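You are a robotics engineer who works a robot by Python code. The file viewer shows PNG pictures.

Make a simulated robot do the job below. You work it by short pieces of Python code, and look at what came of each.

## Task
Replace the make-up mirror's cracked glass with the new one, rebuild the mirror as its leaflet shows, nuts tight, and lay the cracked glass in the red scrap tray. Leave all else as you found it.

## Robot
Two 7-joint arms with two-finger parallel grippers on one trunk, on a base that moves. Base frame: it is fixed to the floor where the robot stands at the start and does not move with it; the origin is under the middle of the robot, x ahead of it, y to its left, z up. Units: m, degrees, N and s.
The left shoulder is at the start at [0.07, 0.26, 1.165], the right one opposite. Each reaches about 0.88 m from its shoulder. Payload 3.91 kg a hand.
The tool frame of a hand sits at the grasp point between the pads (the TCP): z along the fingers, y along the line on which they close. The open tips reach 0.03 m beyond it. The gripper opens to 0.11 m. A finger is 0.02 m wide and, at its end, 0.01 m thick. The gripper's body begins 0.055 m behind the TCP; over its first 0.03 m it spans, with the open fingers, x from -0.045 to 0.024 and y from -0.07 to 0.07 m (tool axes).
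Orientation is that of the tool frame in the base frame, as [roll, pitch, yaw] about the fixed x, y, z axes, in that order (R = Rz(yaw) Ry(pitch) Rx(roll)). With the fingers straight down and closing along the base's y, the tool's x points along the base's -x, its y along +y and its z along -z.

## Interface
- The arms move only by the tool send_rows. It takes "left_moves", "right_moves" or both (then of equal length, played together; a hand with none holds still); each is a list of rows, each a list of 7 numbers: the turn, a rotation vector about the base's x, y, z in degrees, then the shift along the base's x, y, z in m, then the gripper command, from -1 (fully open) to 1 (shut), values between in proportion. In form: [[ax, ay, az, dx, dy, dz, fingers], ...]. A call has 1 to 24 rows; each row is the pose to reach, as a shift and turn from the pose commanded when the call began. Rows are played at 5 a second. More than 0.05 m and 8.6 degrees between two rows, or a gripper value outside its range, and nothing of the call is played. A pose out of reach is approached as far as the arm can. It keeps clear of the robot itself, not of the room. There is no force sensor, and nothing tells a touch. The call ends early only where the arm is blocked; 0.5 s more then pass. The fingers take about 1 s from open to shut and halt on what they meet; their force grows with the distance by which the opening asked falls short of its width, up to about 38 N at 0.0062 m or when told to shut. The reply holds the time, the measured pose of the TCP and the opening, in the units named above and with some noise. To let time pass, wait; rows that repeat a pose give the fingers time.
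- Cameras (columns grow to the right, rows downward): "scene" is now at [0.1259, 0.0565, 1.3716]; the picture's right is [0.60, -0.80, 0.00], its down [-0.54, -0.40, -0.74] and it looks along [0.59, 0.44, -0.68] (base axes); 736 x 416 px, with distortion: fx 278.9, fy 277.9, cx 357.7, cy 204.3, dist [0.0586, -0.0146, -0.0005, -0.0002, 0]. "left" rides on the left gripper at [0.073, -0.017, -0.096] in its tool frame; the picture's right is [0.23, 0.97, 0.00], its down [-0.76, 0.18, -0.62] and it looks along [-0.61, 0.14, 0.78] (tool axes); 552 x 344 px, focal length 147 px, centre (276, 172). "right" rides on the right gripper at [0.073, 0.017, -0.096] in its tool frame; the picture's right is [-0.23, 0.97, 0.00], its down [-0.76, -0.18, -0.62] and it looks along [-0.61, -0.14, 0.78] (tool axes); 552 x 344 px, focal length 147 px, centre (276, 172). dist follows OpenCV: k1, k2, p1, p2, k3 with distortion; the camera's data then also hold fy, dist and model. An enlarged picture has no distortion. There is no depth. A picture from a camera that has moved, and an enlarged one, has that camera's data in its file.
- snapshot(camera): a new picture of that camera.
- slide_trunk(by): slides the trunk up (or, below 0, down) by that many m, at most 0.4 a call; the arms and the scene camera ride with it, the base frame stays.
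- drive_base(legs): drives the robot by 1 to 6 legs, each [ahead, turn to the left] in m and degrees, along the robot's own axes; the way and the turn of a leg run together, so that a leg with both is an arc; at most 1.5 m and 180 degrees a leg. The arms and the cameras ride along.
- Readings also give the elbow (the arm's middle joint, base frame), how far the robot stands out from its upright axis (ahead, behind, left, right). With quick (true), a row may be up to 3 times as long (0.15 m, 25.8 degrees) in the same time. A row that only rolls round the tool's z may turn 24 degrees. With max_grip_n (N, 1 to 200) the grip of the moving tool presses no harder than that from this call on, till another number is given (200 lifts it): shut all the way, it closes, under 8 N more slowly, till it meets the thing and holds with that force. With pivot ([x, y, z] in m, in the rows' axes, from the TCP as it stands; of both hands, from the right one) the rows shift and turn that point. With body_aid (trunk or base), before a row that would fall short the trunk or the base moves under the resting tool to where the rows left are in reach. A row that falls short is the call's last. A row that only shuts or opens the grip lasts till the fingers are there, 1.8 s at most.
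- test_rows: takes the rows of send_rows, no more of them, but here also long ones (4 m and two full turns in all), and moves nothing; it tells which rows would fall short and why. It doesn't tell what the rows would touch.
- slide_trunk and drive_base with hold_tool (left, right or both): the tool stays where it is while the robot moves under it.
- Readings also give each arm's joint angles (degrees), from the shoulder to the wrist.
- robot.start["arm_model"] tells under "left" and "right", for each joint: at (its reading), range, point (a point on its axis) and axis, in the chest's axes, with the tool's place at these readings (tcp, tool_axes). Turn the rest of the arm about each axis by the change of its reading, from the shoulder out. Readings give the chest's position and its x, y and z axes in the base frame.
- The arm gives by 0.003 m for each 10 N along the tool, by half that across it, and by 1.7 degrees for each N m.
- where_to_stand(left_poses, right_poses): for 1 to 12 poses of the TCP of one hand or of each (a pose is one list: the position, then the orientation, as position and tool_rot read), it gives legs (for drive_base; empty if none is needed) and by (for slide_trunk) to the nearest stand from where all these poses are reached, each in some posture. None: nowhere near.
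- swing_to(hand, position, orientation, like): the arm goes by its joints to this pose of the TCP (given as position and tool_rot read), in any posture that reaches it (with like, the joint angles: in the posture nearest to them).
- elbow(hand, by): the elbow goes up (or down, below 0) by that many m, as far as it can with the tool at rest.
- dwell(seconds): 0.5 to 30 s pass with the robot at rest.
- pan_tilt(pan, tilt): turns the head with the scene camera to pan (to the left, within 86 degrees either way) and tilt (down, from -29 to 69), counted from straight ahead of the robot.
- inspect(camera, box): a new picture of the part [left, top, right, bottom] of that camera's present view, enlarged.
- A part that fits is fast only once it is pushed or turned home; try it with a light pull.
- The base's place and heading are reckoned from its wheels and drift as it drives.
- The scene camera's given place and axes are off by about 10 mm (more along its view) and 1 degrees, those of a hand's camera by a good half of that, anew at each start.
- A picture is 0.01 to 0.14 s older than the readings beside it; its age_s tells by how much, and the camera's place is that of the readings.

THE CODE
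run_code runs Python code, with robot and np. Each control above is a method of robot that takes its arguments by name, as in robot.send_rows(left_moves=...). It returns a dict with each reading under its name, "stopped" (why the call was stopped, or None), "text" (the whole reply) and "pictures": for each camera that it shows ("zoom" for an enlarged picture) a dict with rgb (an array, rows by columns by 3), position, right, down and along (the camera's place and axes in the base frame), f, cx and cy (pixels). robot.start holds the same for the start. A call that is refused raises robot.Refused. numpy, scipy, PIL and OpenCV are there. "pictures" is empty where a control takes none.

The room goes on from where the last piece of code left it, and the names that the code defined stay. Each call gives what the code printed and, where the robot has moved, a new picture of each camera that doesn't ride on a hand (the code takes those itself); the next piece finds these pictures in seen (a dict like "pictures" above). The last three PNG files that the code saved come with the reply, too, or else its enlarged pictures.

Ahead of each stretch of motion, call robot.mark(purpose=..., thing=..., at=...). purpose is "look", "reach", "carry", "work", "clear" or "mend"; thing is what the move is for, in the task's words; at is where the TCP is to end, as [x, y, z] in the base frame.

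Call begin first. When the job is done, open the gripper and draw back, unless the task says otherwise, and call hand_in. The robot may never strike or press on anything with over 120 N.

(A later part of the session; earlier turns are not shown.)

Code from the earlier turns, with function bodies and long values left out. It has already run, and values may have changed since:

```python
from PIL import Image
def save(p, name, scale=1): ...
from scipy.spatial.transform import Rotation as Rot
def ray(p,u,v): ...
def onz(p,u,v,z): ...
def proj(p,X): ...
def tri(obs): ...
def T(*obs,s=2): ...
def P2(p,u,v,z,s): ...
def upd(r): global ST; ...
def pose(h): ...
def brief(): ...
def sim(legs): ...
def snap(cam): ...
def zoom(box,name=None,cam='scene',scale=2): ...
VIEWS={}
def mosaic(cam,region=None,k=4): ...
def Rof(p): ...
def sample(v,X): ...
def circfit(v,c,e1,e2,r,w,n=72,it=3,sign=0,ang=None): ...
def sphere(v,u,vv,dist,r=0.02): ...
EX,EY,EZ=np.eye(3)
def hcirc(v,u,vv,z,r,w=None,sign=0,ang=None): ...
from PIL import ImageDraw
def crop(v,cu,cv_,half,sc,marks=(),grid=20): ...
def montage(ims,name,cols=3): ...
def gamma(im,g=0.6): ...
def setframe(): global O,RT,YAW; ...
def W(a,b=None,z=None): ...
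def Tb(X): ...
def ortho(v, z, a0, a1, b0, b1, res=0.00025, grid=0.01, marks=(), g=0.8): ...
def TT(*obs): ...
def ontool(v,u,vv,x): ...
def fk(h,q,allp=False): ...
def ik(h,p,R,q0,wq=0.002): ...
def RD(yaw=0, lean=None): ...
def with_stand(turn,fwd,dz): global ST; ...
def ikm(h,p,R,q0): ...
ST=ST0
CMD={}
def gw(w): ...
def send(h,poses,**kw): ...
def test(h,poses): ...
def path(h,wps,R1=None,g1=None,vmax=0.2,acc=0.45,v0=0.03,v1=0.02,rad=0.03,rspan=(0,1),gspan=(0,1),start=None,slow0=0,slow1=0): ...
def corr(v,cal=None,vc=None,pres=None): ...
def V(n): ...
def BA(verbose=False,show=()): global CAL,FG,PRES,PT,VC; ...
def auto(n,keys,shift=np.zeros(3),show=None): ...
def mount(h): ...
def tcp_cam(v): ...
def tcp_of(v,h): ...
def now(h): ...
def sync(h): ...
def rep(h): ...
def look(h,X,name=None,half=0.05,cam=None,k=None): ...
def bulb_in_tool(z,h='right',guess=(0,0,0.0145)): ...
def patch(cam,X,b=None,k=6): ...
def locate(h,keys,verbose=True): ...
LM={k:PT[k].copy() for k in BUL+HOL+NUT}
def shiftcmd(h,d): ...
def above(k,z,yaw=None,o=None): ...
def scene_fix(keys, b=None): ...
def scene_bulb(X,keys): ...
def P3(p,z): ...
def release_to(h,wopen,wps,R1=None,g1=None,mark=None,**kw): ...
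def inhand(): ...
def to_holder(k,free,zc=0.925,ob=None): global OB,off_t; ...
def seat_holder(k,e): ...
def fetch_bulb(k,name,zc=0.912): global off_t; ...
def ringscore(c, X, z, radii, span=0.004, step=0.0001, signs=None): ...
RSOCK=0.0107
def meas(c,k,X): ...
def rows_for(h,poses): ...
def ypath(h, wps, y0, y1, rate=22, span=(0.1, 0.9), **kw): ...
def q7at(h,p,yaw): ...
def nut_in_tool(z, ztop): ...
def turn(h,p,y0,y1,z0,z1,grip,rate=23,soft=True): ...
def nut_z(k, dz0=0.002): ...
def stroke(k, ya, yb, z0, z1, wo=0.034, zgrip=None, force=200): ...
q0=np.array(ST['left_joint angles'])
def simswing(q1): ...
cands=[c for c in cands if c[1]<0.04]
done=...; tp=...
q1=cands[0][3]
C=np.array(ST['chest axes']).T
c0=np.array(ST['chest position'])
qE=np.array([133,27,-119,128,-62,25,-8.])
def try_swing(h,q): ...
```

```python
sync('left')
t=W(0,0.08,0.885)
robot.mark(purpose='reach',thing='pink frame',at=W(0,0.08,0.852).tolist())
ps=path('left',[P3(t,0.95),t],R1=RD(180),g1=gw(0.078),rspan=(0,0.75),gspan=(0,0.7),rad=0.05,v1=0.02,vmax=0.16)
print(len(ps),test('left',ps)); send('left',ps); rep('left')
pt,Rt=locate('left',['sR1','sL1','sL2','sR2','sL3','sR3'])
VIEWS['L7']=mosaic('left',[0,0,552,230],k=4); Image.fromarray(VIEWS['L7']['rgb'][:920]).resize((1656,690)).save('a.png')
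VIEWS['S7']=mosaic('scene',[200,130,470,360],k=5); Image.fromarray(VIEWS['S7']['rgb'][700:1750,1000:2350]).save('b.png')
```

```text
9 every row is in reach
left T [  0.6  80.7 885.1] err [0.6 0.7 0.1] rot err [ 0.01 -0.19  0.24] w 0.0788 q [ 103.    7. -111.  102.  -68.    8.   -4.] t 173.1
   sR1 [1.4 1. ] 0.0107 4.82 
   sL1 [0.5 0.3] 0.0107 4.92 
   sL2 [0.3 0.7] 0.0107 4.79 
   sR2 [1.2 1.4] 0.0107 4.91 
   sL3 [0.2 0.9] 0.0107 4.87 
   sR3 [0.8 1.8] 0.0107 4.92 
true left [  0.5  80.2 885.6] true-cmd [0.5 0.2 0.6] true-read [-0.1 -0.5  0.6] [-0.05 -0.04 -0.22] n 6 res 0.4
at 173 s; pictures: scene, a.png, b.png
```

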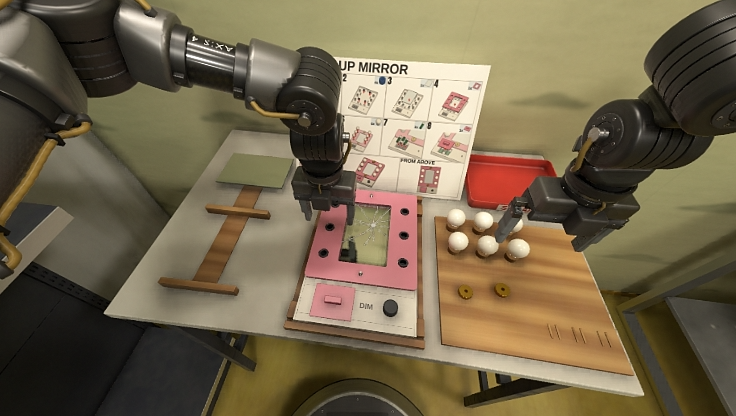

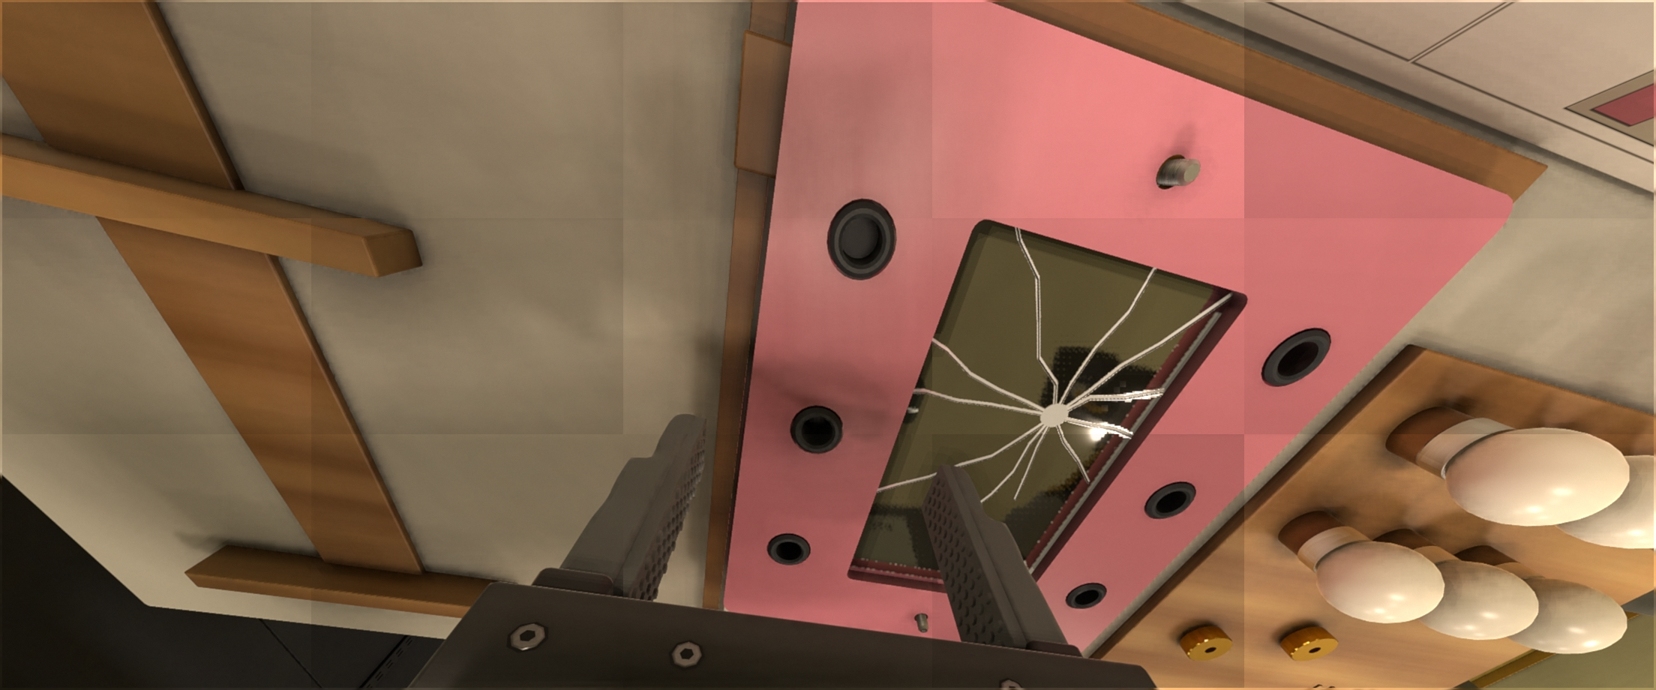

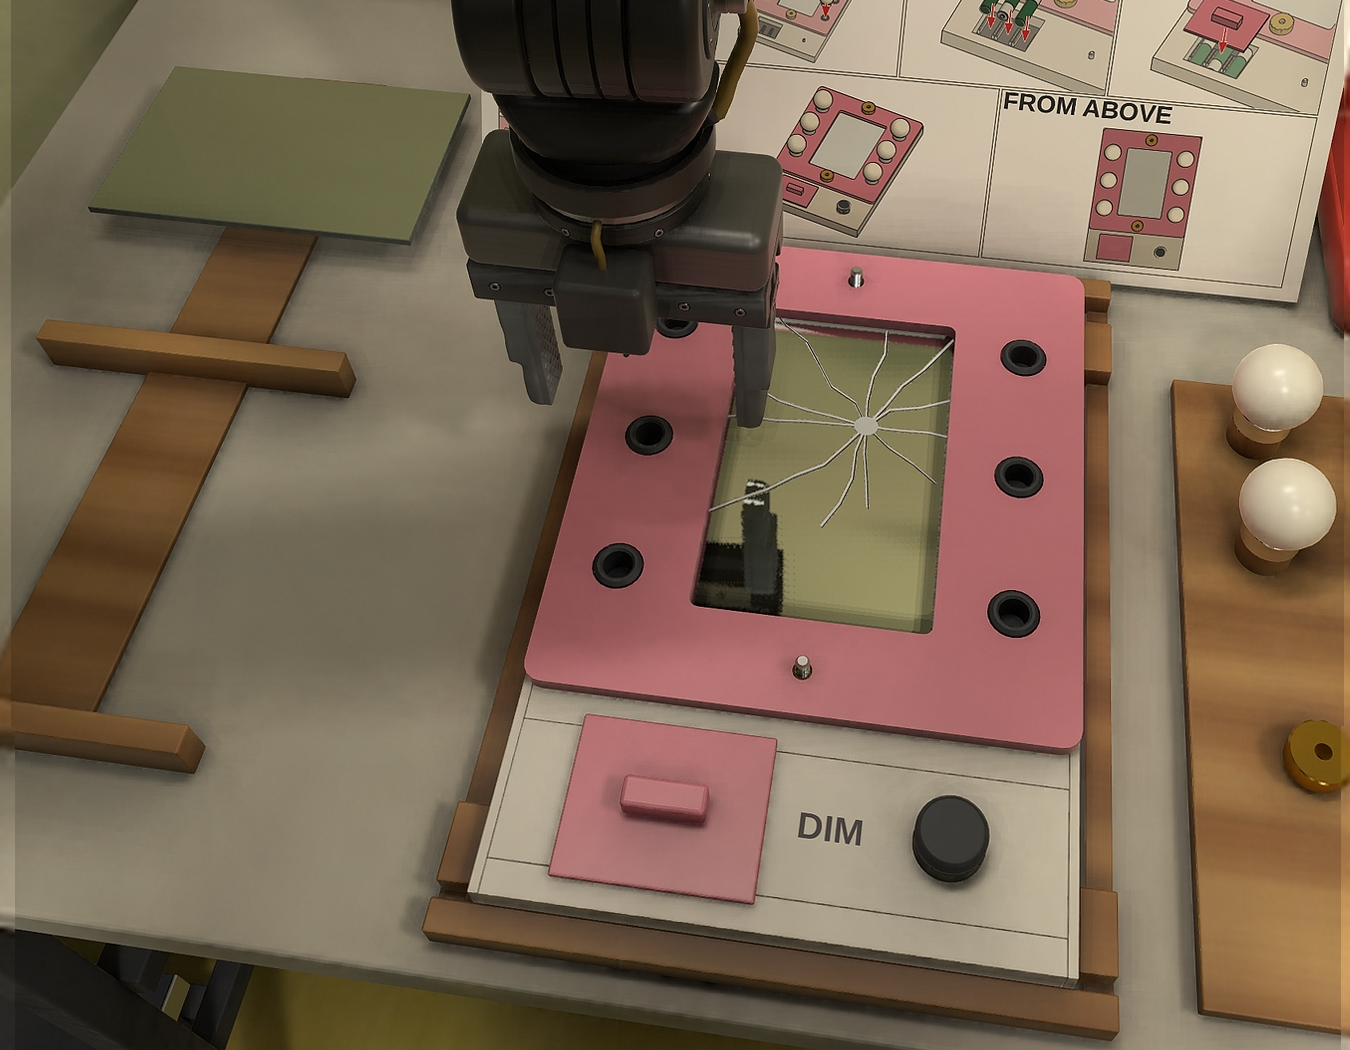

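```python
def planeview(v,origin,e1,e2,x0,x1,y0,y1,res=0.0001,grid=0.005,g=0.7):
    xs=np.arange(x0,x1,res)+res/2; ys=np.arange(y1,y0,-res)-res/2; Xx,Yy=np.meshgrid(xs,ys)
    X=origin+Xx[...,None]*e1+Yy[...,None]*e2; im=gamma(Image.fromarray(sample(v,X)),g); d=ImageDraw.Draw(im)
    for y in np.arange(np.ceil(y0/grid),y1/grid)*grid: yy=(y1-y)/res; d.line([(0,yy),(14,yy)],fill='cyan'); d.text((16,yy-5),'%d'%round(y*1000),fill='cyan')
    for x in np.arange(np.ceil(x0/grid),x1/grid)*grid: xx=(x-x0)/res; d.line([(xx,0),(xx,10)],fill='cyan'); d.text((xx-8,12),'%d'%round(x*1000),fill='cyan')
    return im
v=V('R5'); v['position']=v['position']+RT@[0.0007,-0.0003,-0.0029]
i1=planeview(v,W(0,-0.1103,0),RT[:,0],EZ,-0.14,-0.07,0.795,0.835)
v=V('L7'); v['position']=v['position']+RT@[-0.0001,-0.0005,0.0006]
i2=planeview(v,W(0,-0.0503,0),RT[:,0],EZ,0.0,0.07,0.795,0.835)
v=V('L7');p,R,w=tcp_of(v,'left'); ims=[i1,i2]
for sy in(-1,1):
    uv=proj(v,np.array([p+R@[x,sy*(w/2+FG[1]),0.03+FG[2]] for x in(-0.0096,0.0096)])); c=uv.mean(0); print(uv); ims.append(gamma(crop(v,c[0],c[1],55,4,uv,20)))
montage(ims,'a.png',2)
```

```text
[[937.0629 609.3516]
 [941.6421 538.2329]]
[[1242.3774  668.5214]
 [1271.1484  607.7388]]
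at 173 s; pictures: a.png
```

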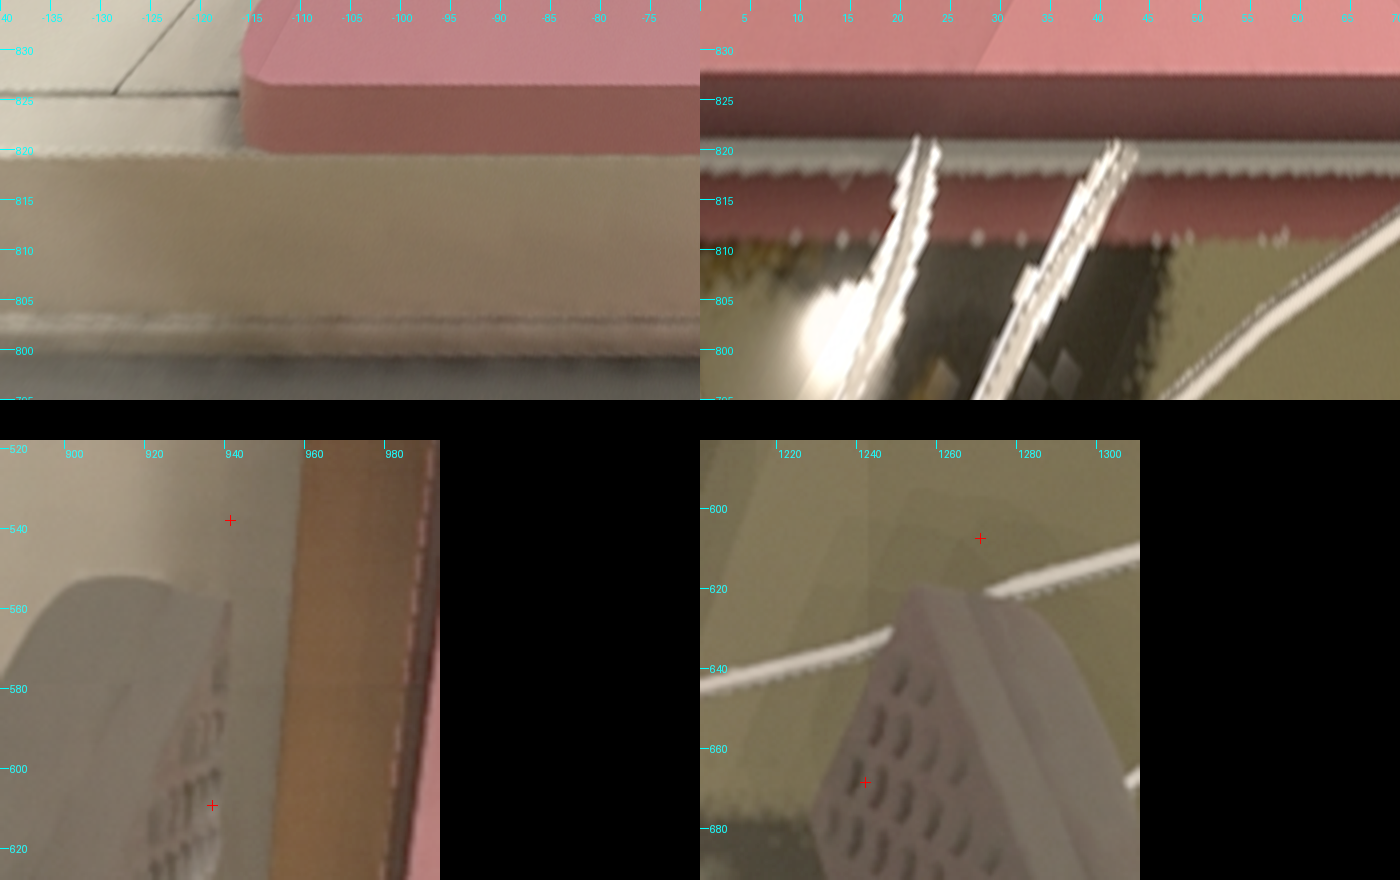

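```python
v=V('L7');p,R,w=tcp_of(VIEWS['L7'],'left')
for sy in(-1,1): print(proj(v,np.array([p+R@[x,sy*(w/2+FG[1]),0.03+FG[2]] for x in(-0.0096,0.0096)])))
shiftcmd('left',RT@[0.0005,0.0002,0.0006])
gF=W(0,0.0798,0.8524)
send('left',path('left',[gF],vmax=0.06,v1=0.012,g1=gw(0.072))); rep('left')
pt,Rt=locate('left',['sR1','sL1','sL2','sR2','sL3','sR3'],verbose=False)
```

```text
[[938.3828 624.1675]
 [942.4962 558.24  ]]
[[1228.3171  676.024 ]
 [1254.094   619.2077]]
left T [ -0.6  79.6 851.9] err [-0.6 -0.2 -0.5] rot err [0.11 0.   0.18] w 0.0722 q [ 100.    6. -114.  100.  -66.    5.   -4.] t 174.6
true left [ -1.1  79.  852.5] true-cmd [-1.1 -0.8  0.1] true-read [-0.5 -0.6  0.6] [-0.09 -0.03 -0.2 ] n 6 res 0.6
at 175 s; pictures: scene, 747_zoom.png, 748_zoom.png, 749_zoom.png
```

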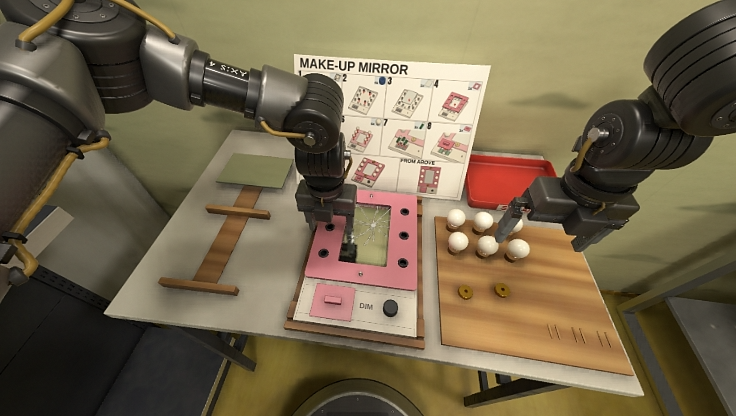

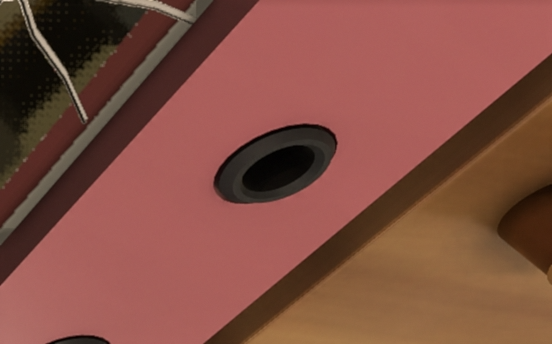

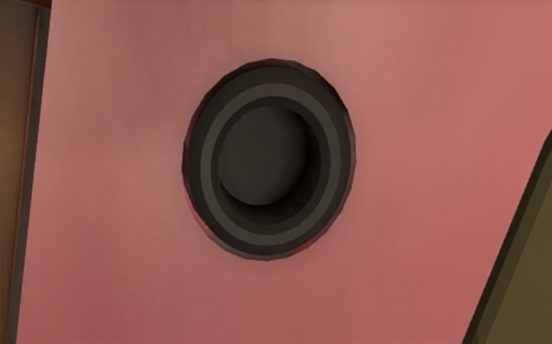

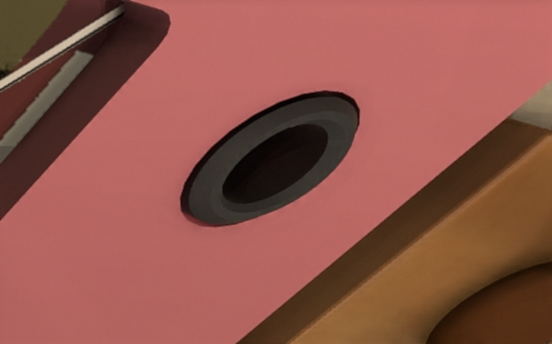

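```python
shiftcmd('left',RT@[-0.0005,-0.0007,0.0])
gF=W(-0.0005,0.0798,0.8524)
send('left',[(gF,RD(180),1)],max_grip_n=200); rep('left')
pt0,Rt0=locate('left',['sR1','sL1','sL2','sR2','sL3','sR3'],verbose=False)
FH=['sL1','sL2','sL3','sR1','sR2','sR3']
FRAME_IN_HAND={k:Rt0.inv().apply(LM[k]-pt0) for k in FH}
def frame_pose(h='left',guess=None):
    # frame holes as seen by the hand camera -> pose of the frame relative to its seated pose, in the tool frame
    b=snap(h); p,R=tcp_cam(b); ob=[]
    for k in FH:
        X=p+R@FRAME_IN_HAND[k]; z=patch(h,X,b)
        if z is None: continue
        c=corr(z); best=None
        for sg in(1,):
            Y,q=ringscore(c,X,X[2],[(RSOCK,0)],span=0.006)
        ob.append((k,c,proj(c,Y)[0],q,(Y-X)@RT*1000))
    return ob
robot.mark(purpose='carry',thing='pink frame to the rack',at=W(-0.067,0.39,0.85).tolist())
send('left',[(gF+[0,0,dz],RD(180),1) for dz in(0.0015,0.004,0.007,0.011)]); rep('left')
VIEWS['S8']=mosaic('scene',[280,170,440,300],k=6); Image.fromarray(VIEWS['S8']['rgb'][1020:1800,1680:2640]).resize((1440,1170)).save('a.png')
z1=look('right',W(0,-0.1,0.83),'b.png',0.09)
```

```text
left T [ -0.5  81.4 851.8] err [ 0.   1.6 -0.6] rot err [0.16 0.02 0.12] w 0.0593 q [ 100.    6. -114.  100.  -66.    5.   -4.] t 175.7
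true left [ -1.   79.8 852.3] true-cmd [-0.5  0.  -0.1] true-read [-0.5 -1.6  0.6] [-0.09 -0.03 -0.12] n 6 res 1.2
left T [ -1.7  80.7 862.9] err [-1.2  0.9 -0.5] rot err [ 0.17 -0.03  0.14] w 0.0593 q [ 101.    7. -113.  101.  -67.    6.   -4.] t 176.9
at 177 s; pictures: scene, a.png, b.png
```

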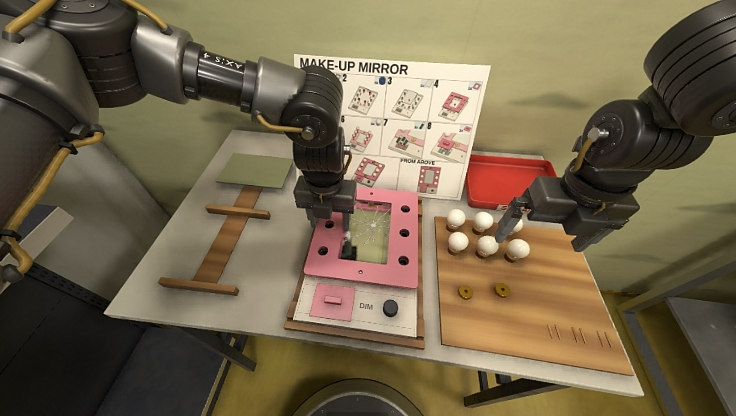

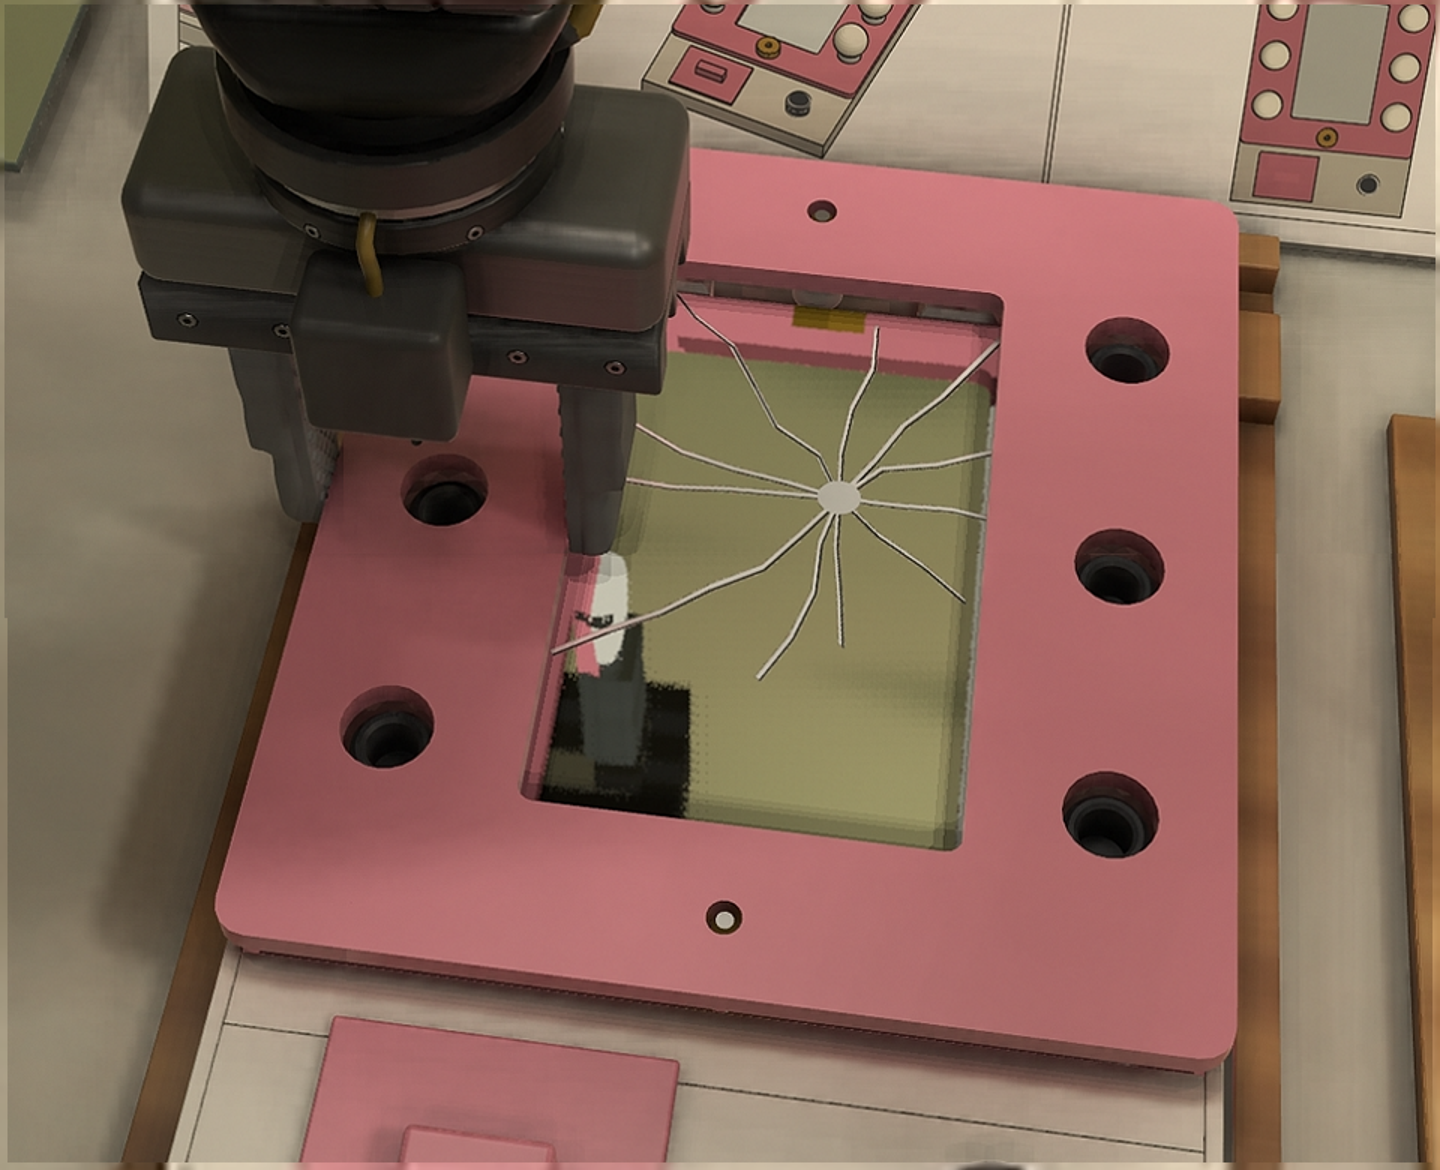

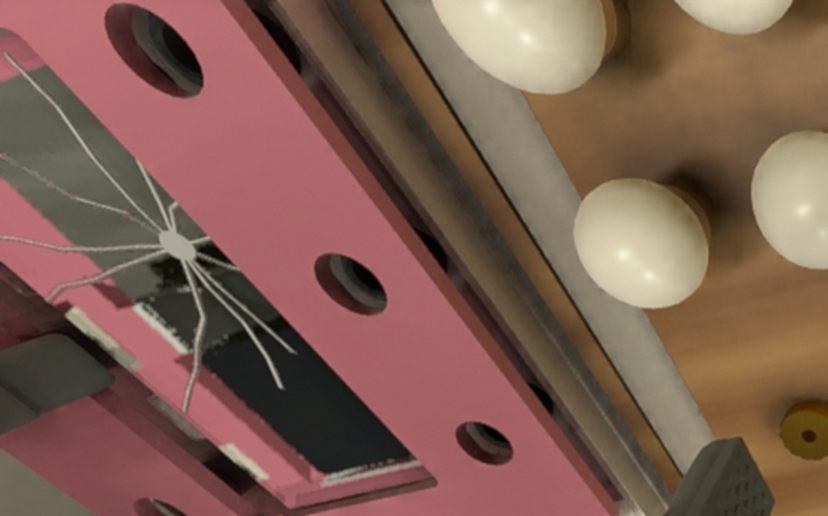

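```python
vL=V('L7'); vL['position']=vL['position']+RT@[-0.0001,-0.0005,0.0006]; vS=V('S7')
print('rackF near-right top',TT((vS,1000+337,700+369),(vL,376*4/3,277*4/3)))
print('rackF far-right top',TT((vS,1000+346,700+353),(vL,363*4/3,237*4/3)))
print('rackN near-right top',TT((vS,1000+177,700+754),(V('S2'),300+779,700+779),(V('L2'),1203,386)))
tR=W(-0.0665,0.390,0.8585)
ps=path('left',[P3(gF,0.895),P3(tR,0.895),tR],rad=0.02,v0=0.03,vmax=0.16,acc=0.3,v1=0.015)
print(len(ps),test('left',ps)); send('left',ps); rep('left')
VIEWS['S9']=mosaic('scene',[130,140,470,350],k=6); Image.fromarray(VIEWS['S9']['rgb'][900:2000,780:1900]).save('a.png'); Image.fromarray(VIEWS['S9']['rgb'][1050:1800,1750:2650]).resize((1620,1350),Image.LANCZOS).save('b.png')
VIEWS['L9']=mosaic('left',[0,0,552,230],k=4); Image.fromarray(VIEWS['L9']['rgb'][:920]).resize((1656,690)).save('c.png')
```

```text
rackF near-right top (array([ 19.6, 234.5, 823.1]), array([0.2, 0.2]))
rackF far-right top (array([ 30.7, 234.8, 821.5]), array([0.2, 0.2]))
rackN near-right top (array([-165.1,  235.8,  818.5]), array([0.2, 0.1, 0. ]))
14 every row is in reach
left T [-67.8 391.7 859. ] err [-1.3  1.7  0.5] rot err [-0.   -0.05  0.09] w 0.0593 q [ 106.   52. -124.  113.  -67.    1.  -39.] t 180.2
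at 180 s; pictures: scene, a.png, b.png, c.png
```

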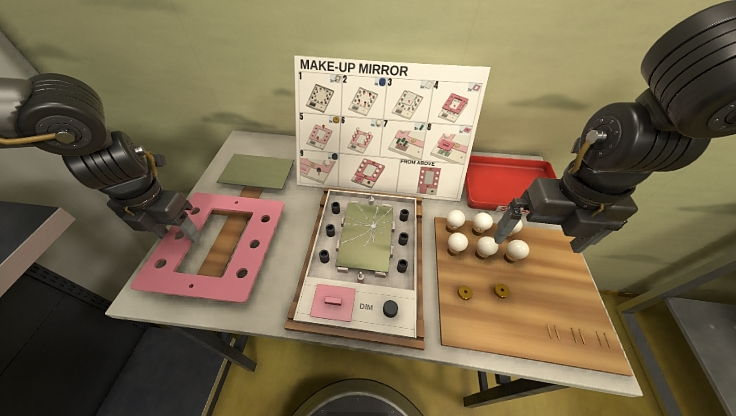

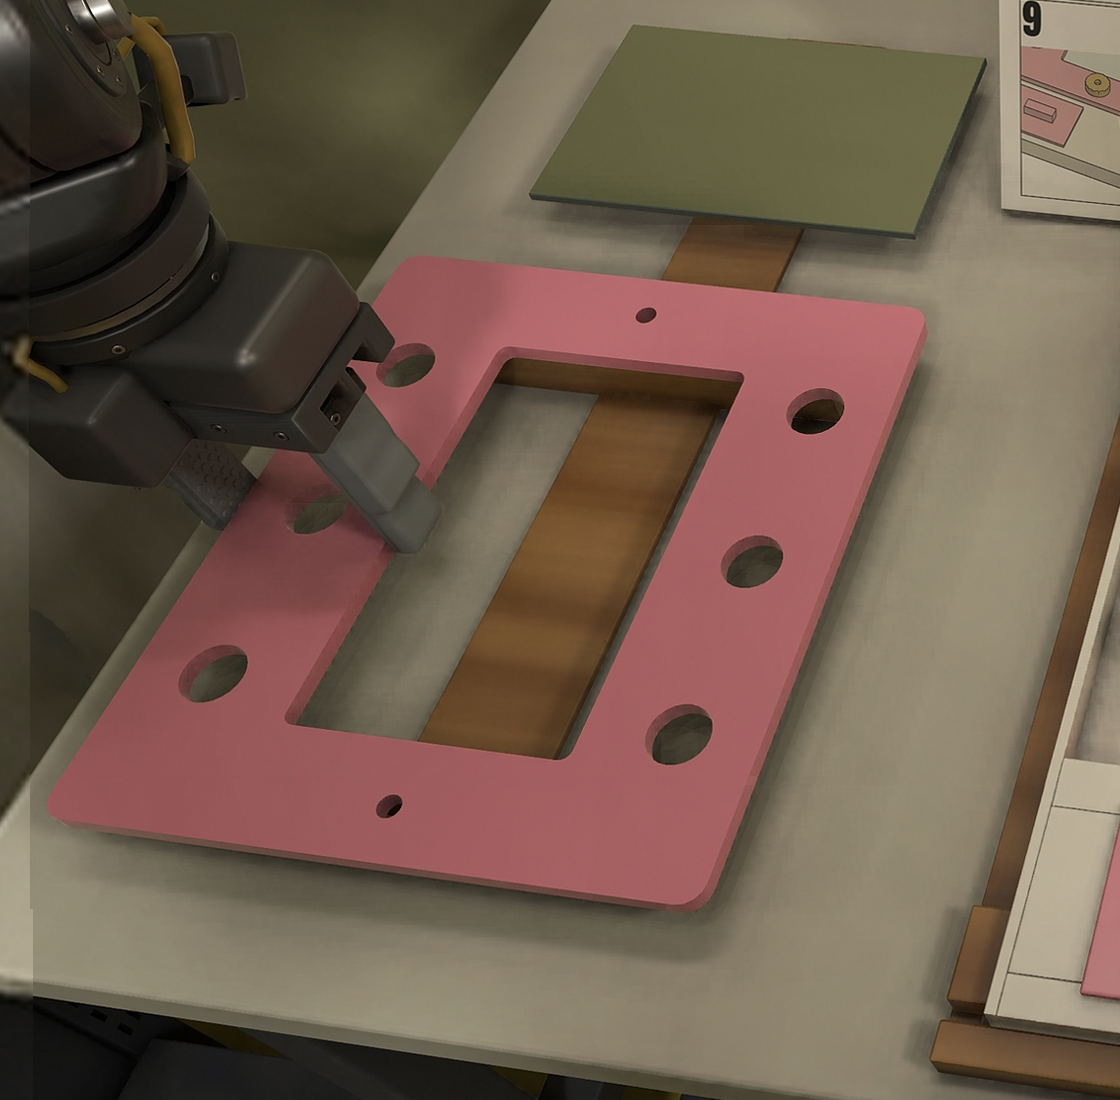

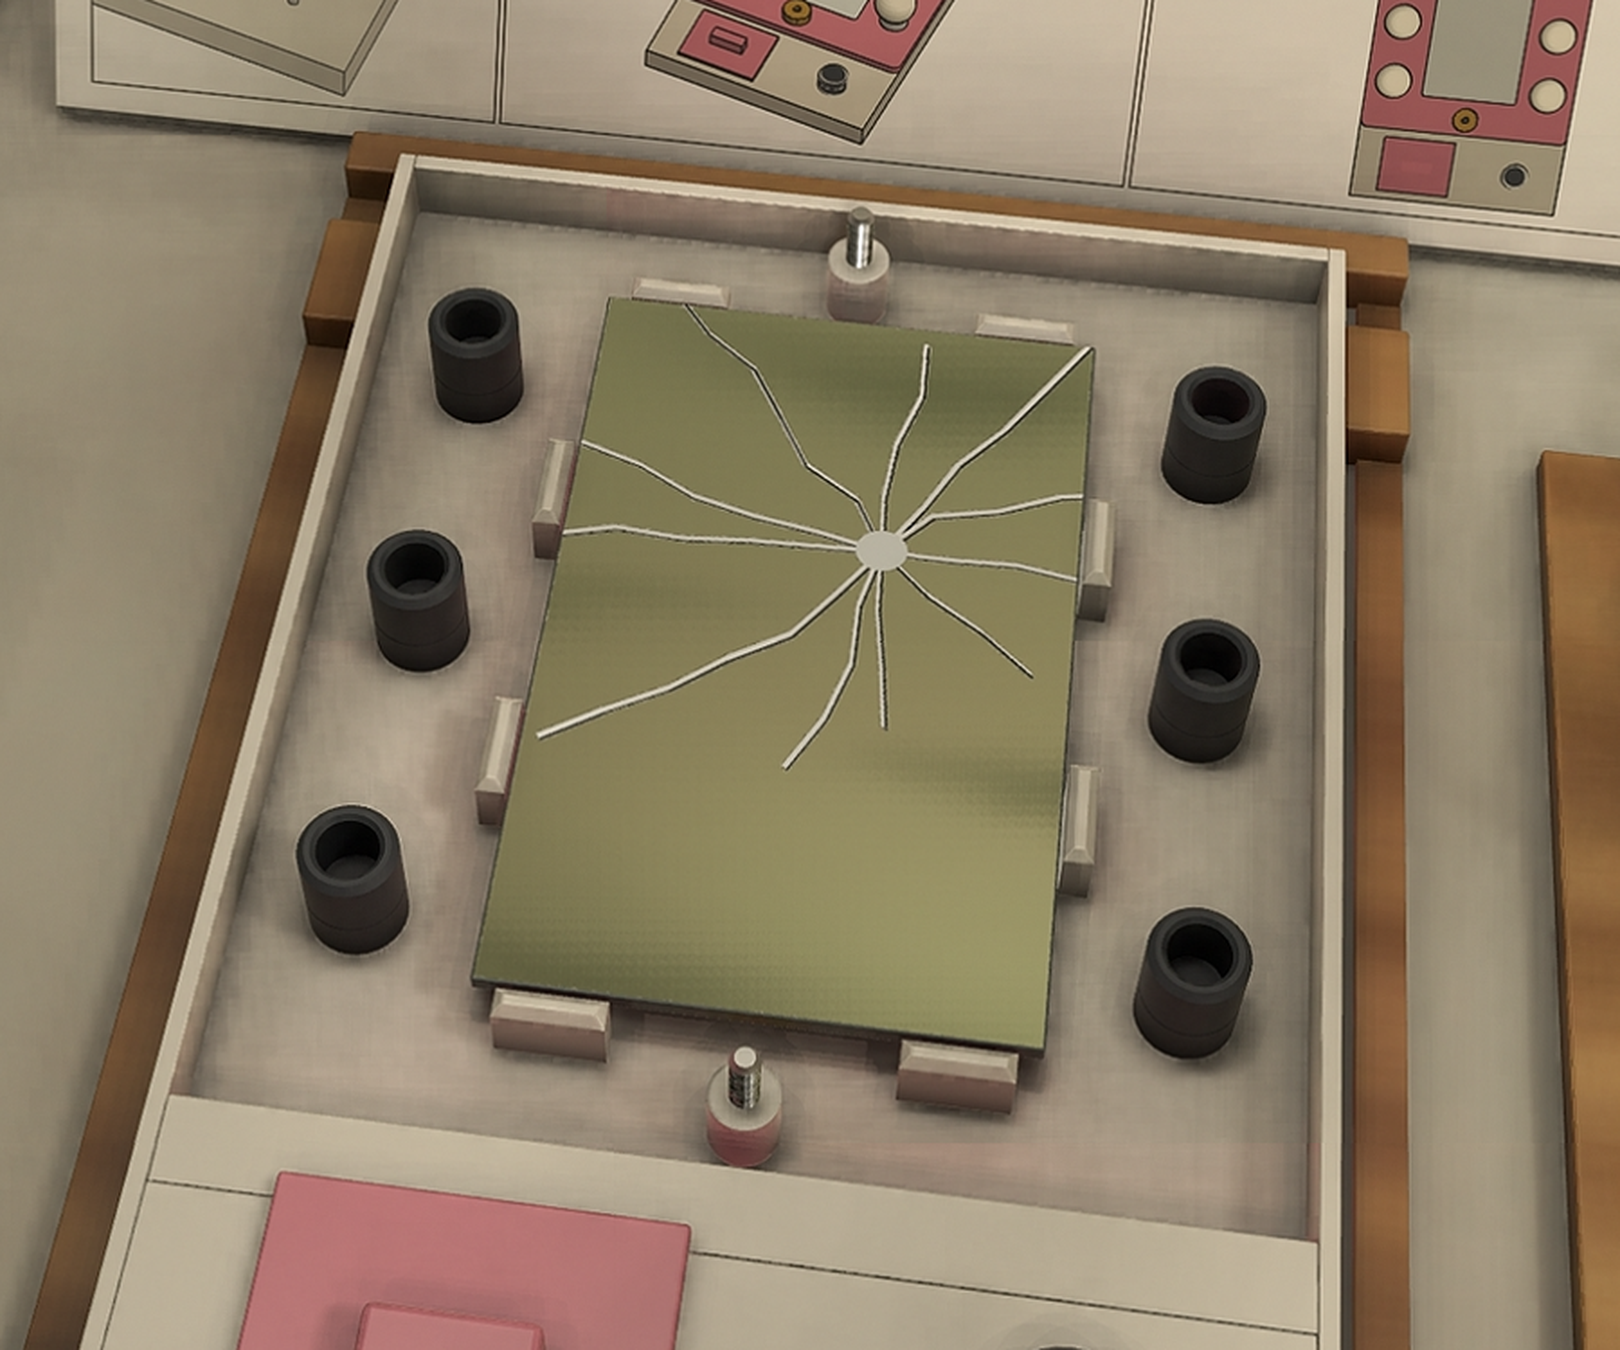

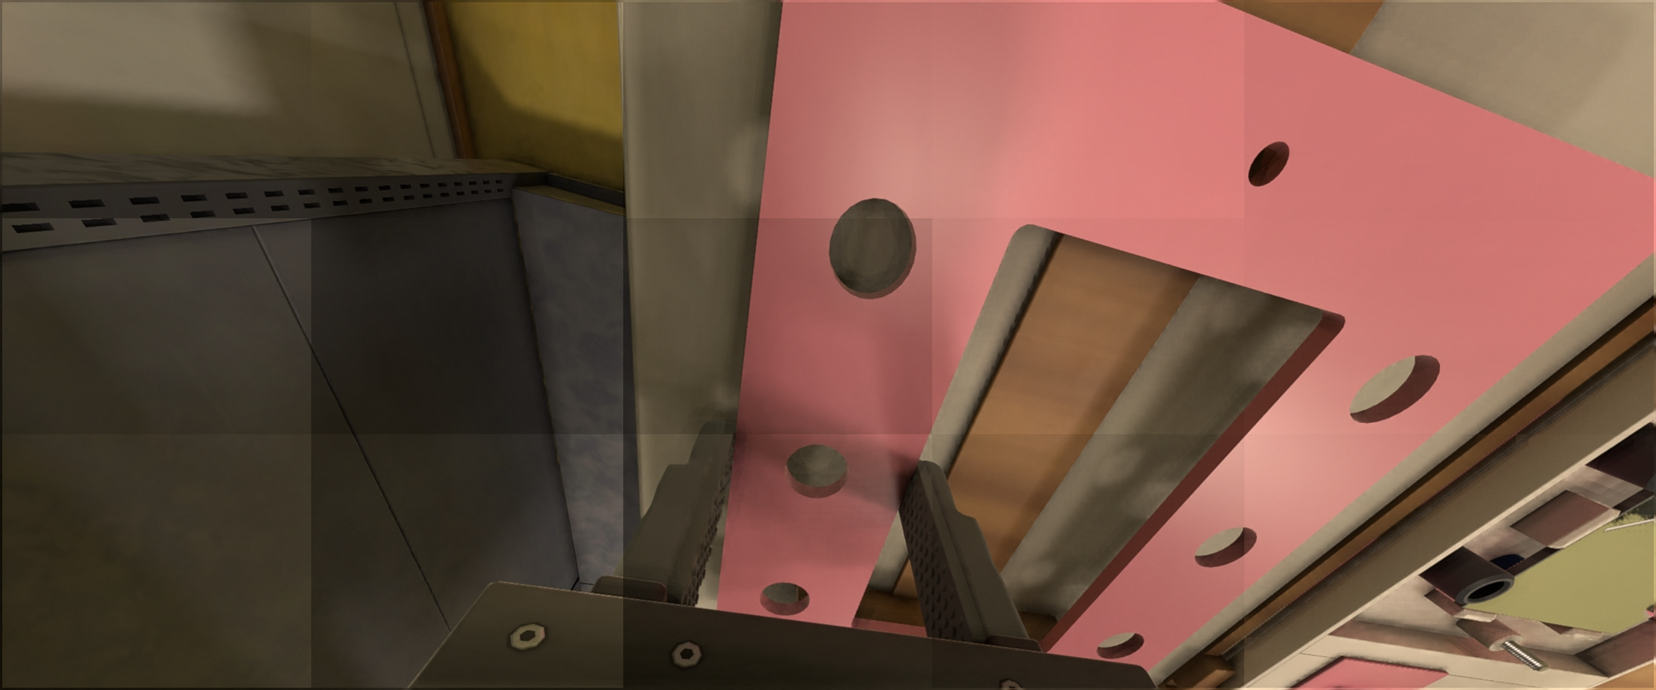

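```python
send('left',path('left',[P3(tR,0.8508)],vmax=0.02,v0=0.02,v1=0.008)); rep('left')
VIEWS['S10']=mosaic('scene',[130,190,290,310],k=6)
v=V('S10')
d,b,n=scene_fix([]) if False else (0,0,0)
for k in FH:
    X=CMD['left'][0]+CMD['left'][1].apply(FRAME_IN_HAND[k]); Y,q=ringscore(v,X,X[2],[(RSOCK,0)],span=0.005); print(k,Tb(X)*1000,((Y-X)@RT*1000).round(1),round(q*100,1))
```

```text
left T [-67.3 393.5 852.3] err [-0.8  3.5  1.5] rot err [0.11 0.01 0.06] w 0.0593 q [ 105.   52. -124.  113.  -66.    0.  -39.] t 181.0
sL1 [-131.9417  392.1445  826.6815] [1.1 2.4 0. ] 4.5
sL2 [-65.8962 392.0763 826.661 ] [1.4 2.3 0. ] 1.9
sL3 [  0.1486 392.0555 826.6406] [1.5 2.4 0. ] 4.1
sR1 [-132.2518  227.7794  826.8889] [1.3 2.1 0. ] 4.7
sR2 [-66.0711 227.7935 826.8683] [1.5 2.1 0. ] 4.8
sR3 [  0.0974 227.7891 826.8477] [1.6 2.  0. ] 4.8
at 181 s; pictures: scene, 807_zoom.png, 808_zoom.png, 809_zoom.png
```

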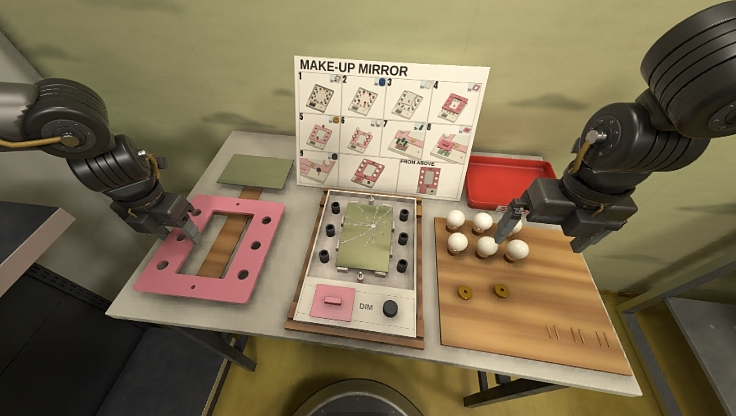

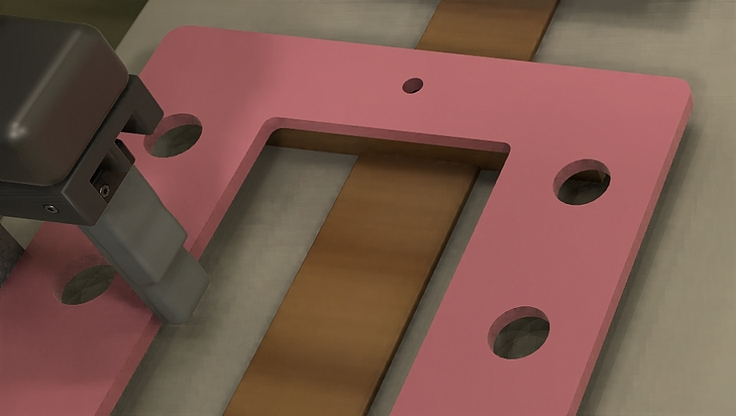

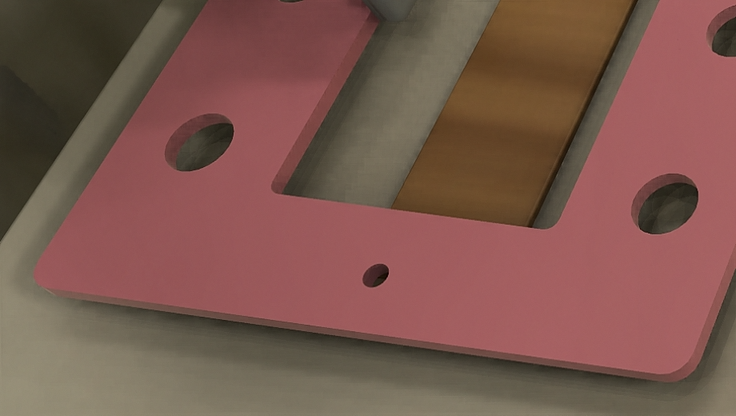

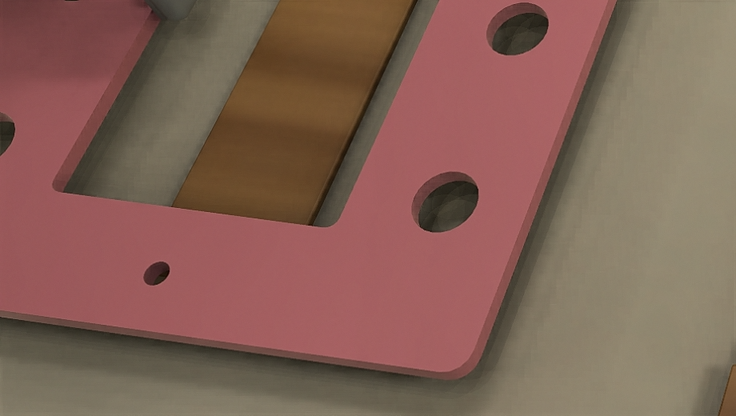

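```python
p=CMD['left'][0]
robot.mark(purpose='clear',thing='pink frame on the rack',at=P3(p,0.9).tolist())
send('left',[(P3(p,0.852),RD(180),gw(0.076))]*2)
tN=W(0.158,0.3115,0.895)
robot.mark(purpose='reach',thing='new glass',at=P3(tN,0.845).tolist())
ps=path('left',[P3(p,0.92),P3(tN,0.92),tN],R1=RD(269.99),g1=-1,rspan=(0.12,0.92),gspan=(0.2,0.8),rad=0.022,v0=0.04,v1=0.03)
print(len(ps),test('left',ps)); send('left',ps); rep('left')
VIEWS['L11']=mosaic('left',[0,0,552,230],k=5); Image.fromarray(VIEWS['L11']['rgb'][:1150]).resize((1656,690),Image.LANCZOS).save('a.png')
VIEWS['S11']=mosaic('scene',[130,130,470,320],k=6); v=V('S11')
montage([ortho(v,0.8192,-0.125,0.125,-0.115,0.115,res=0.00022,grid=0.01)],'b.png')
```

```text
15 every row is in reach
left T [158.  312.  896.5] err [0.  0.5 1.5] rot err [-0.08 -0.05  0.16] w 0.1101 q [ 100.   15. -122.   52.  -72.   25.   30.] t 185.0
at 185 s; pictures: scene, a.png, b.png
```

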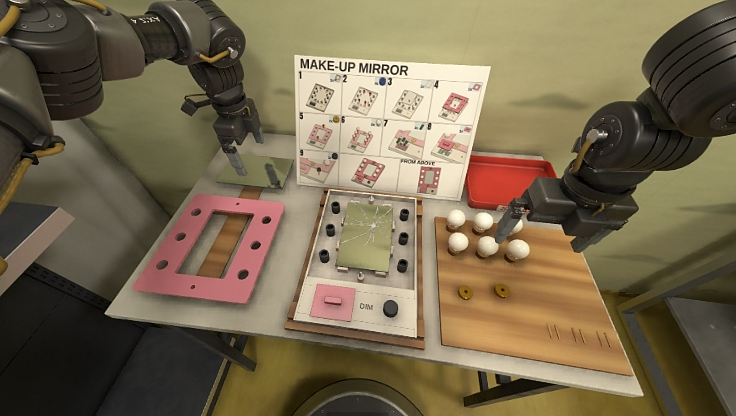

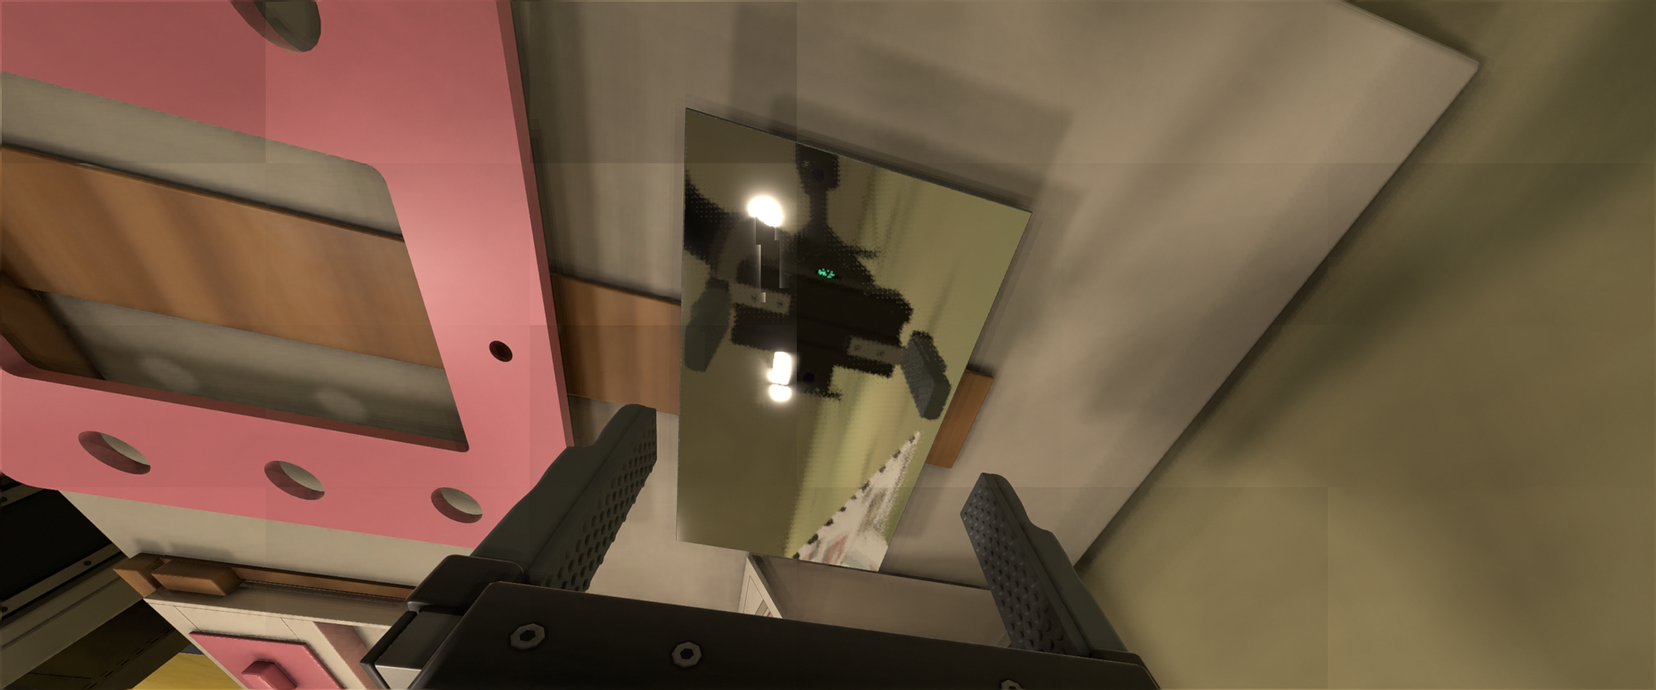

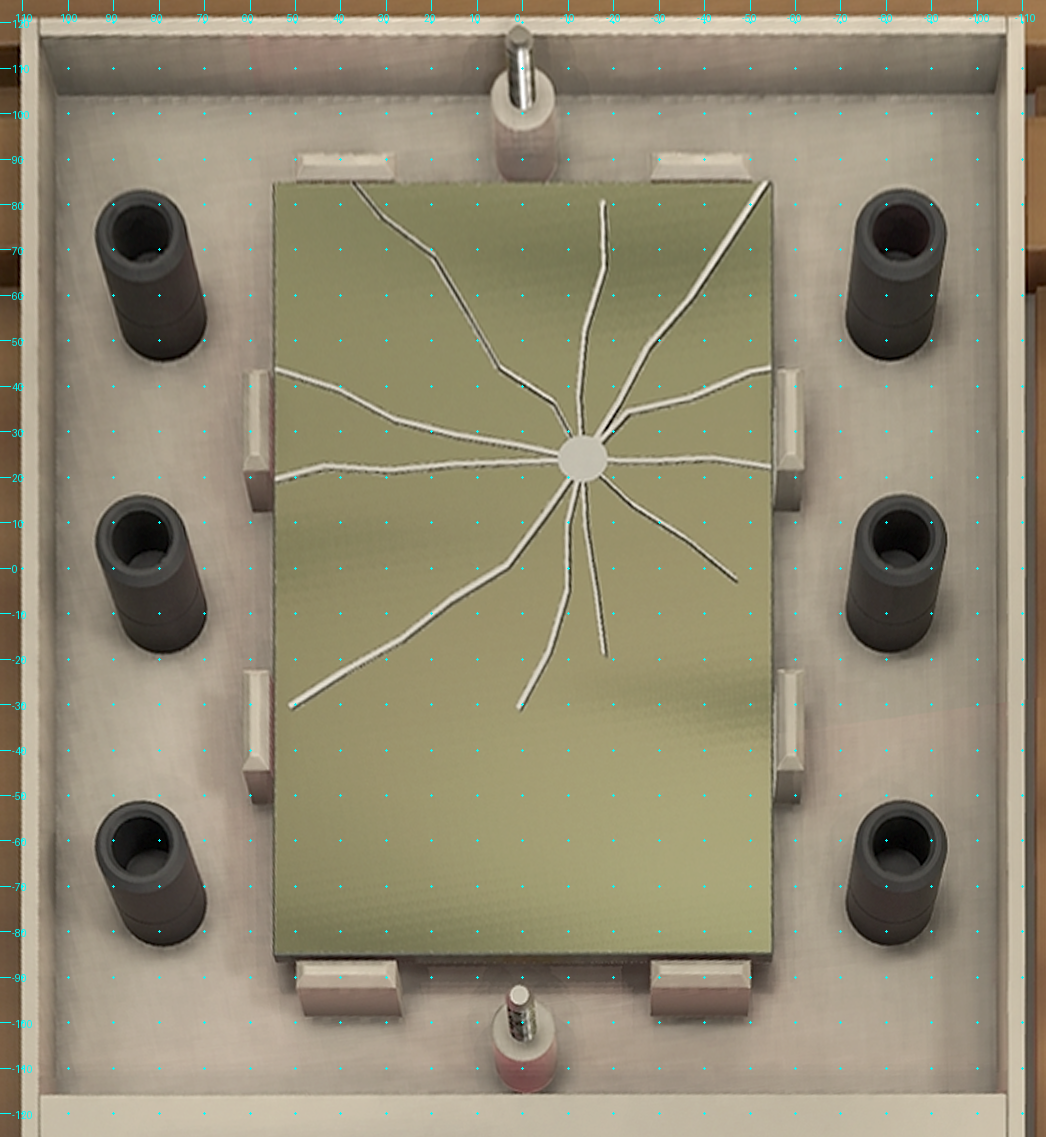

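```python
def RR(yaw,roll,axis):
    # fingers down with a roll (deg) about a table axis
    return Rot.from_rotvec(RT@(np.array(axis,float)*np.radians(roll)))*RD(yaw)
# roll about +a lowers the right (-b) finger
def poseA(C,d,th,yaw=-180,axis=(1,0,0),side=(0,-1,0)):
    R=RR(yaw,th,axis); Q=Rot.from_rotvec(RT@(np.array(axis,float)*np.radians(th)))
    return np.array(C)-Q.apply(RT@np.array(side,float)*0.055+np.array([0,0,-(0.03-d)])),R
p,R=poseA(W(0,-0.0575,0.838),0,8.5); print(Tb(p),[Tb(p+R.apply([0,y,0.03])).round(4) for y in(-0.055,0.055)])
robot.mark(purpose='reach',thing='cracked glass',at=W(0,0,0.845).tolist())
ps=path('right',[P3(p,0.94),p],R1=R,rad=0.05,rspan=(0.1,0.8),v1=0.02)
print(len(ps),test('right',ps)); send('right',ps); rep('right')
VIEWS['R12']=mosaic('right',[0,0,552,230],k=6); Image.fromarray(VIEWS['R12']['rgb'][:1380]).resize((1656,690),Image.LANCZOS).save('a.png')
VIEWS['S12']=mosaic('scene',[290,170,440,300],k=6); Image.fromarray(VIEWS['S12']['rgb'][1020:1800,1740:2640]).resize((1350,1170),Image.LANCZOS).save('b.png')
```

```text
[ 0.     -0.0075  0.8758] [array([0.    , 0.0513, 0.8543]), array([-0.    , -0.0575,  0.838 ])]
11 every row is in reach
right T [ -2.5  -3.8 875.7] err [-2.5  3.8 -0.1] rot err [-0.08 -0.27  0.06] w 0.11 q [ 103.    7. -114.  105.  -57.    4.   15.] t 187.9
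at 188 s; pictures: scene, a.png, b.png
```

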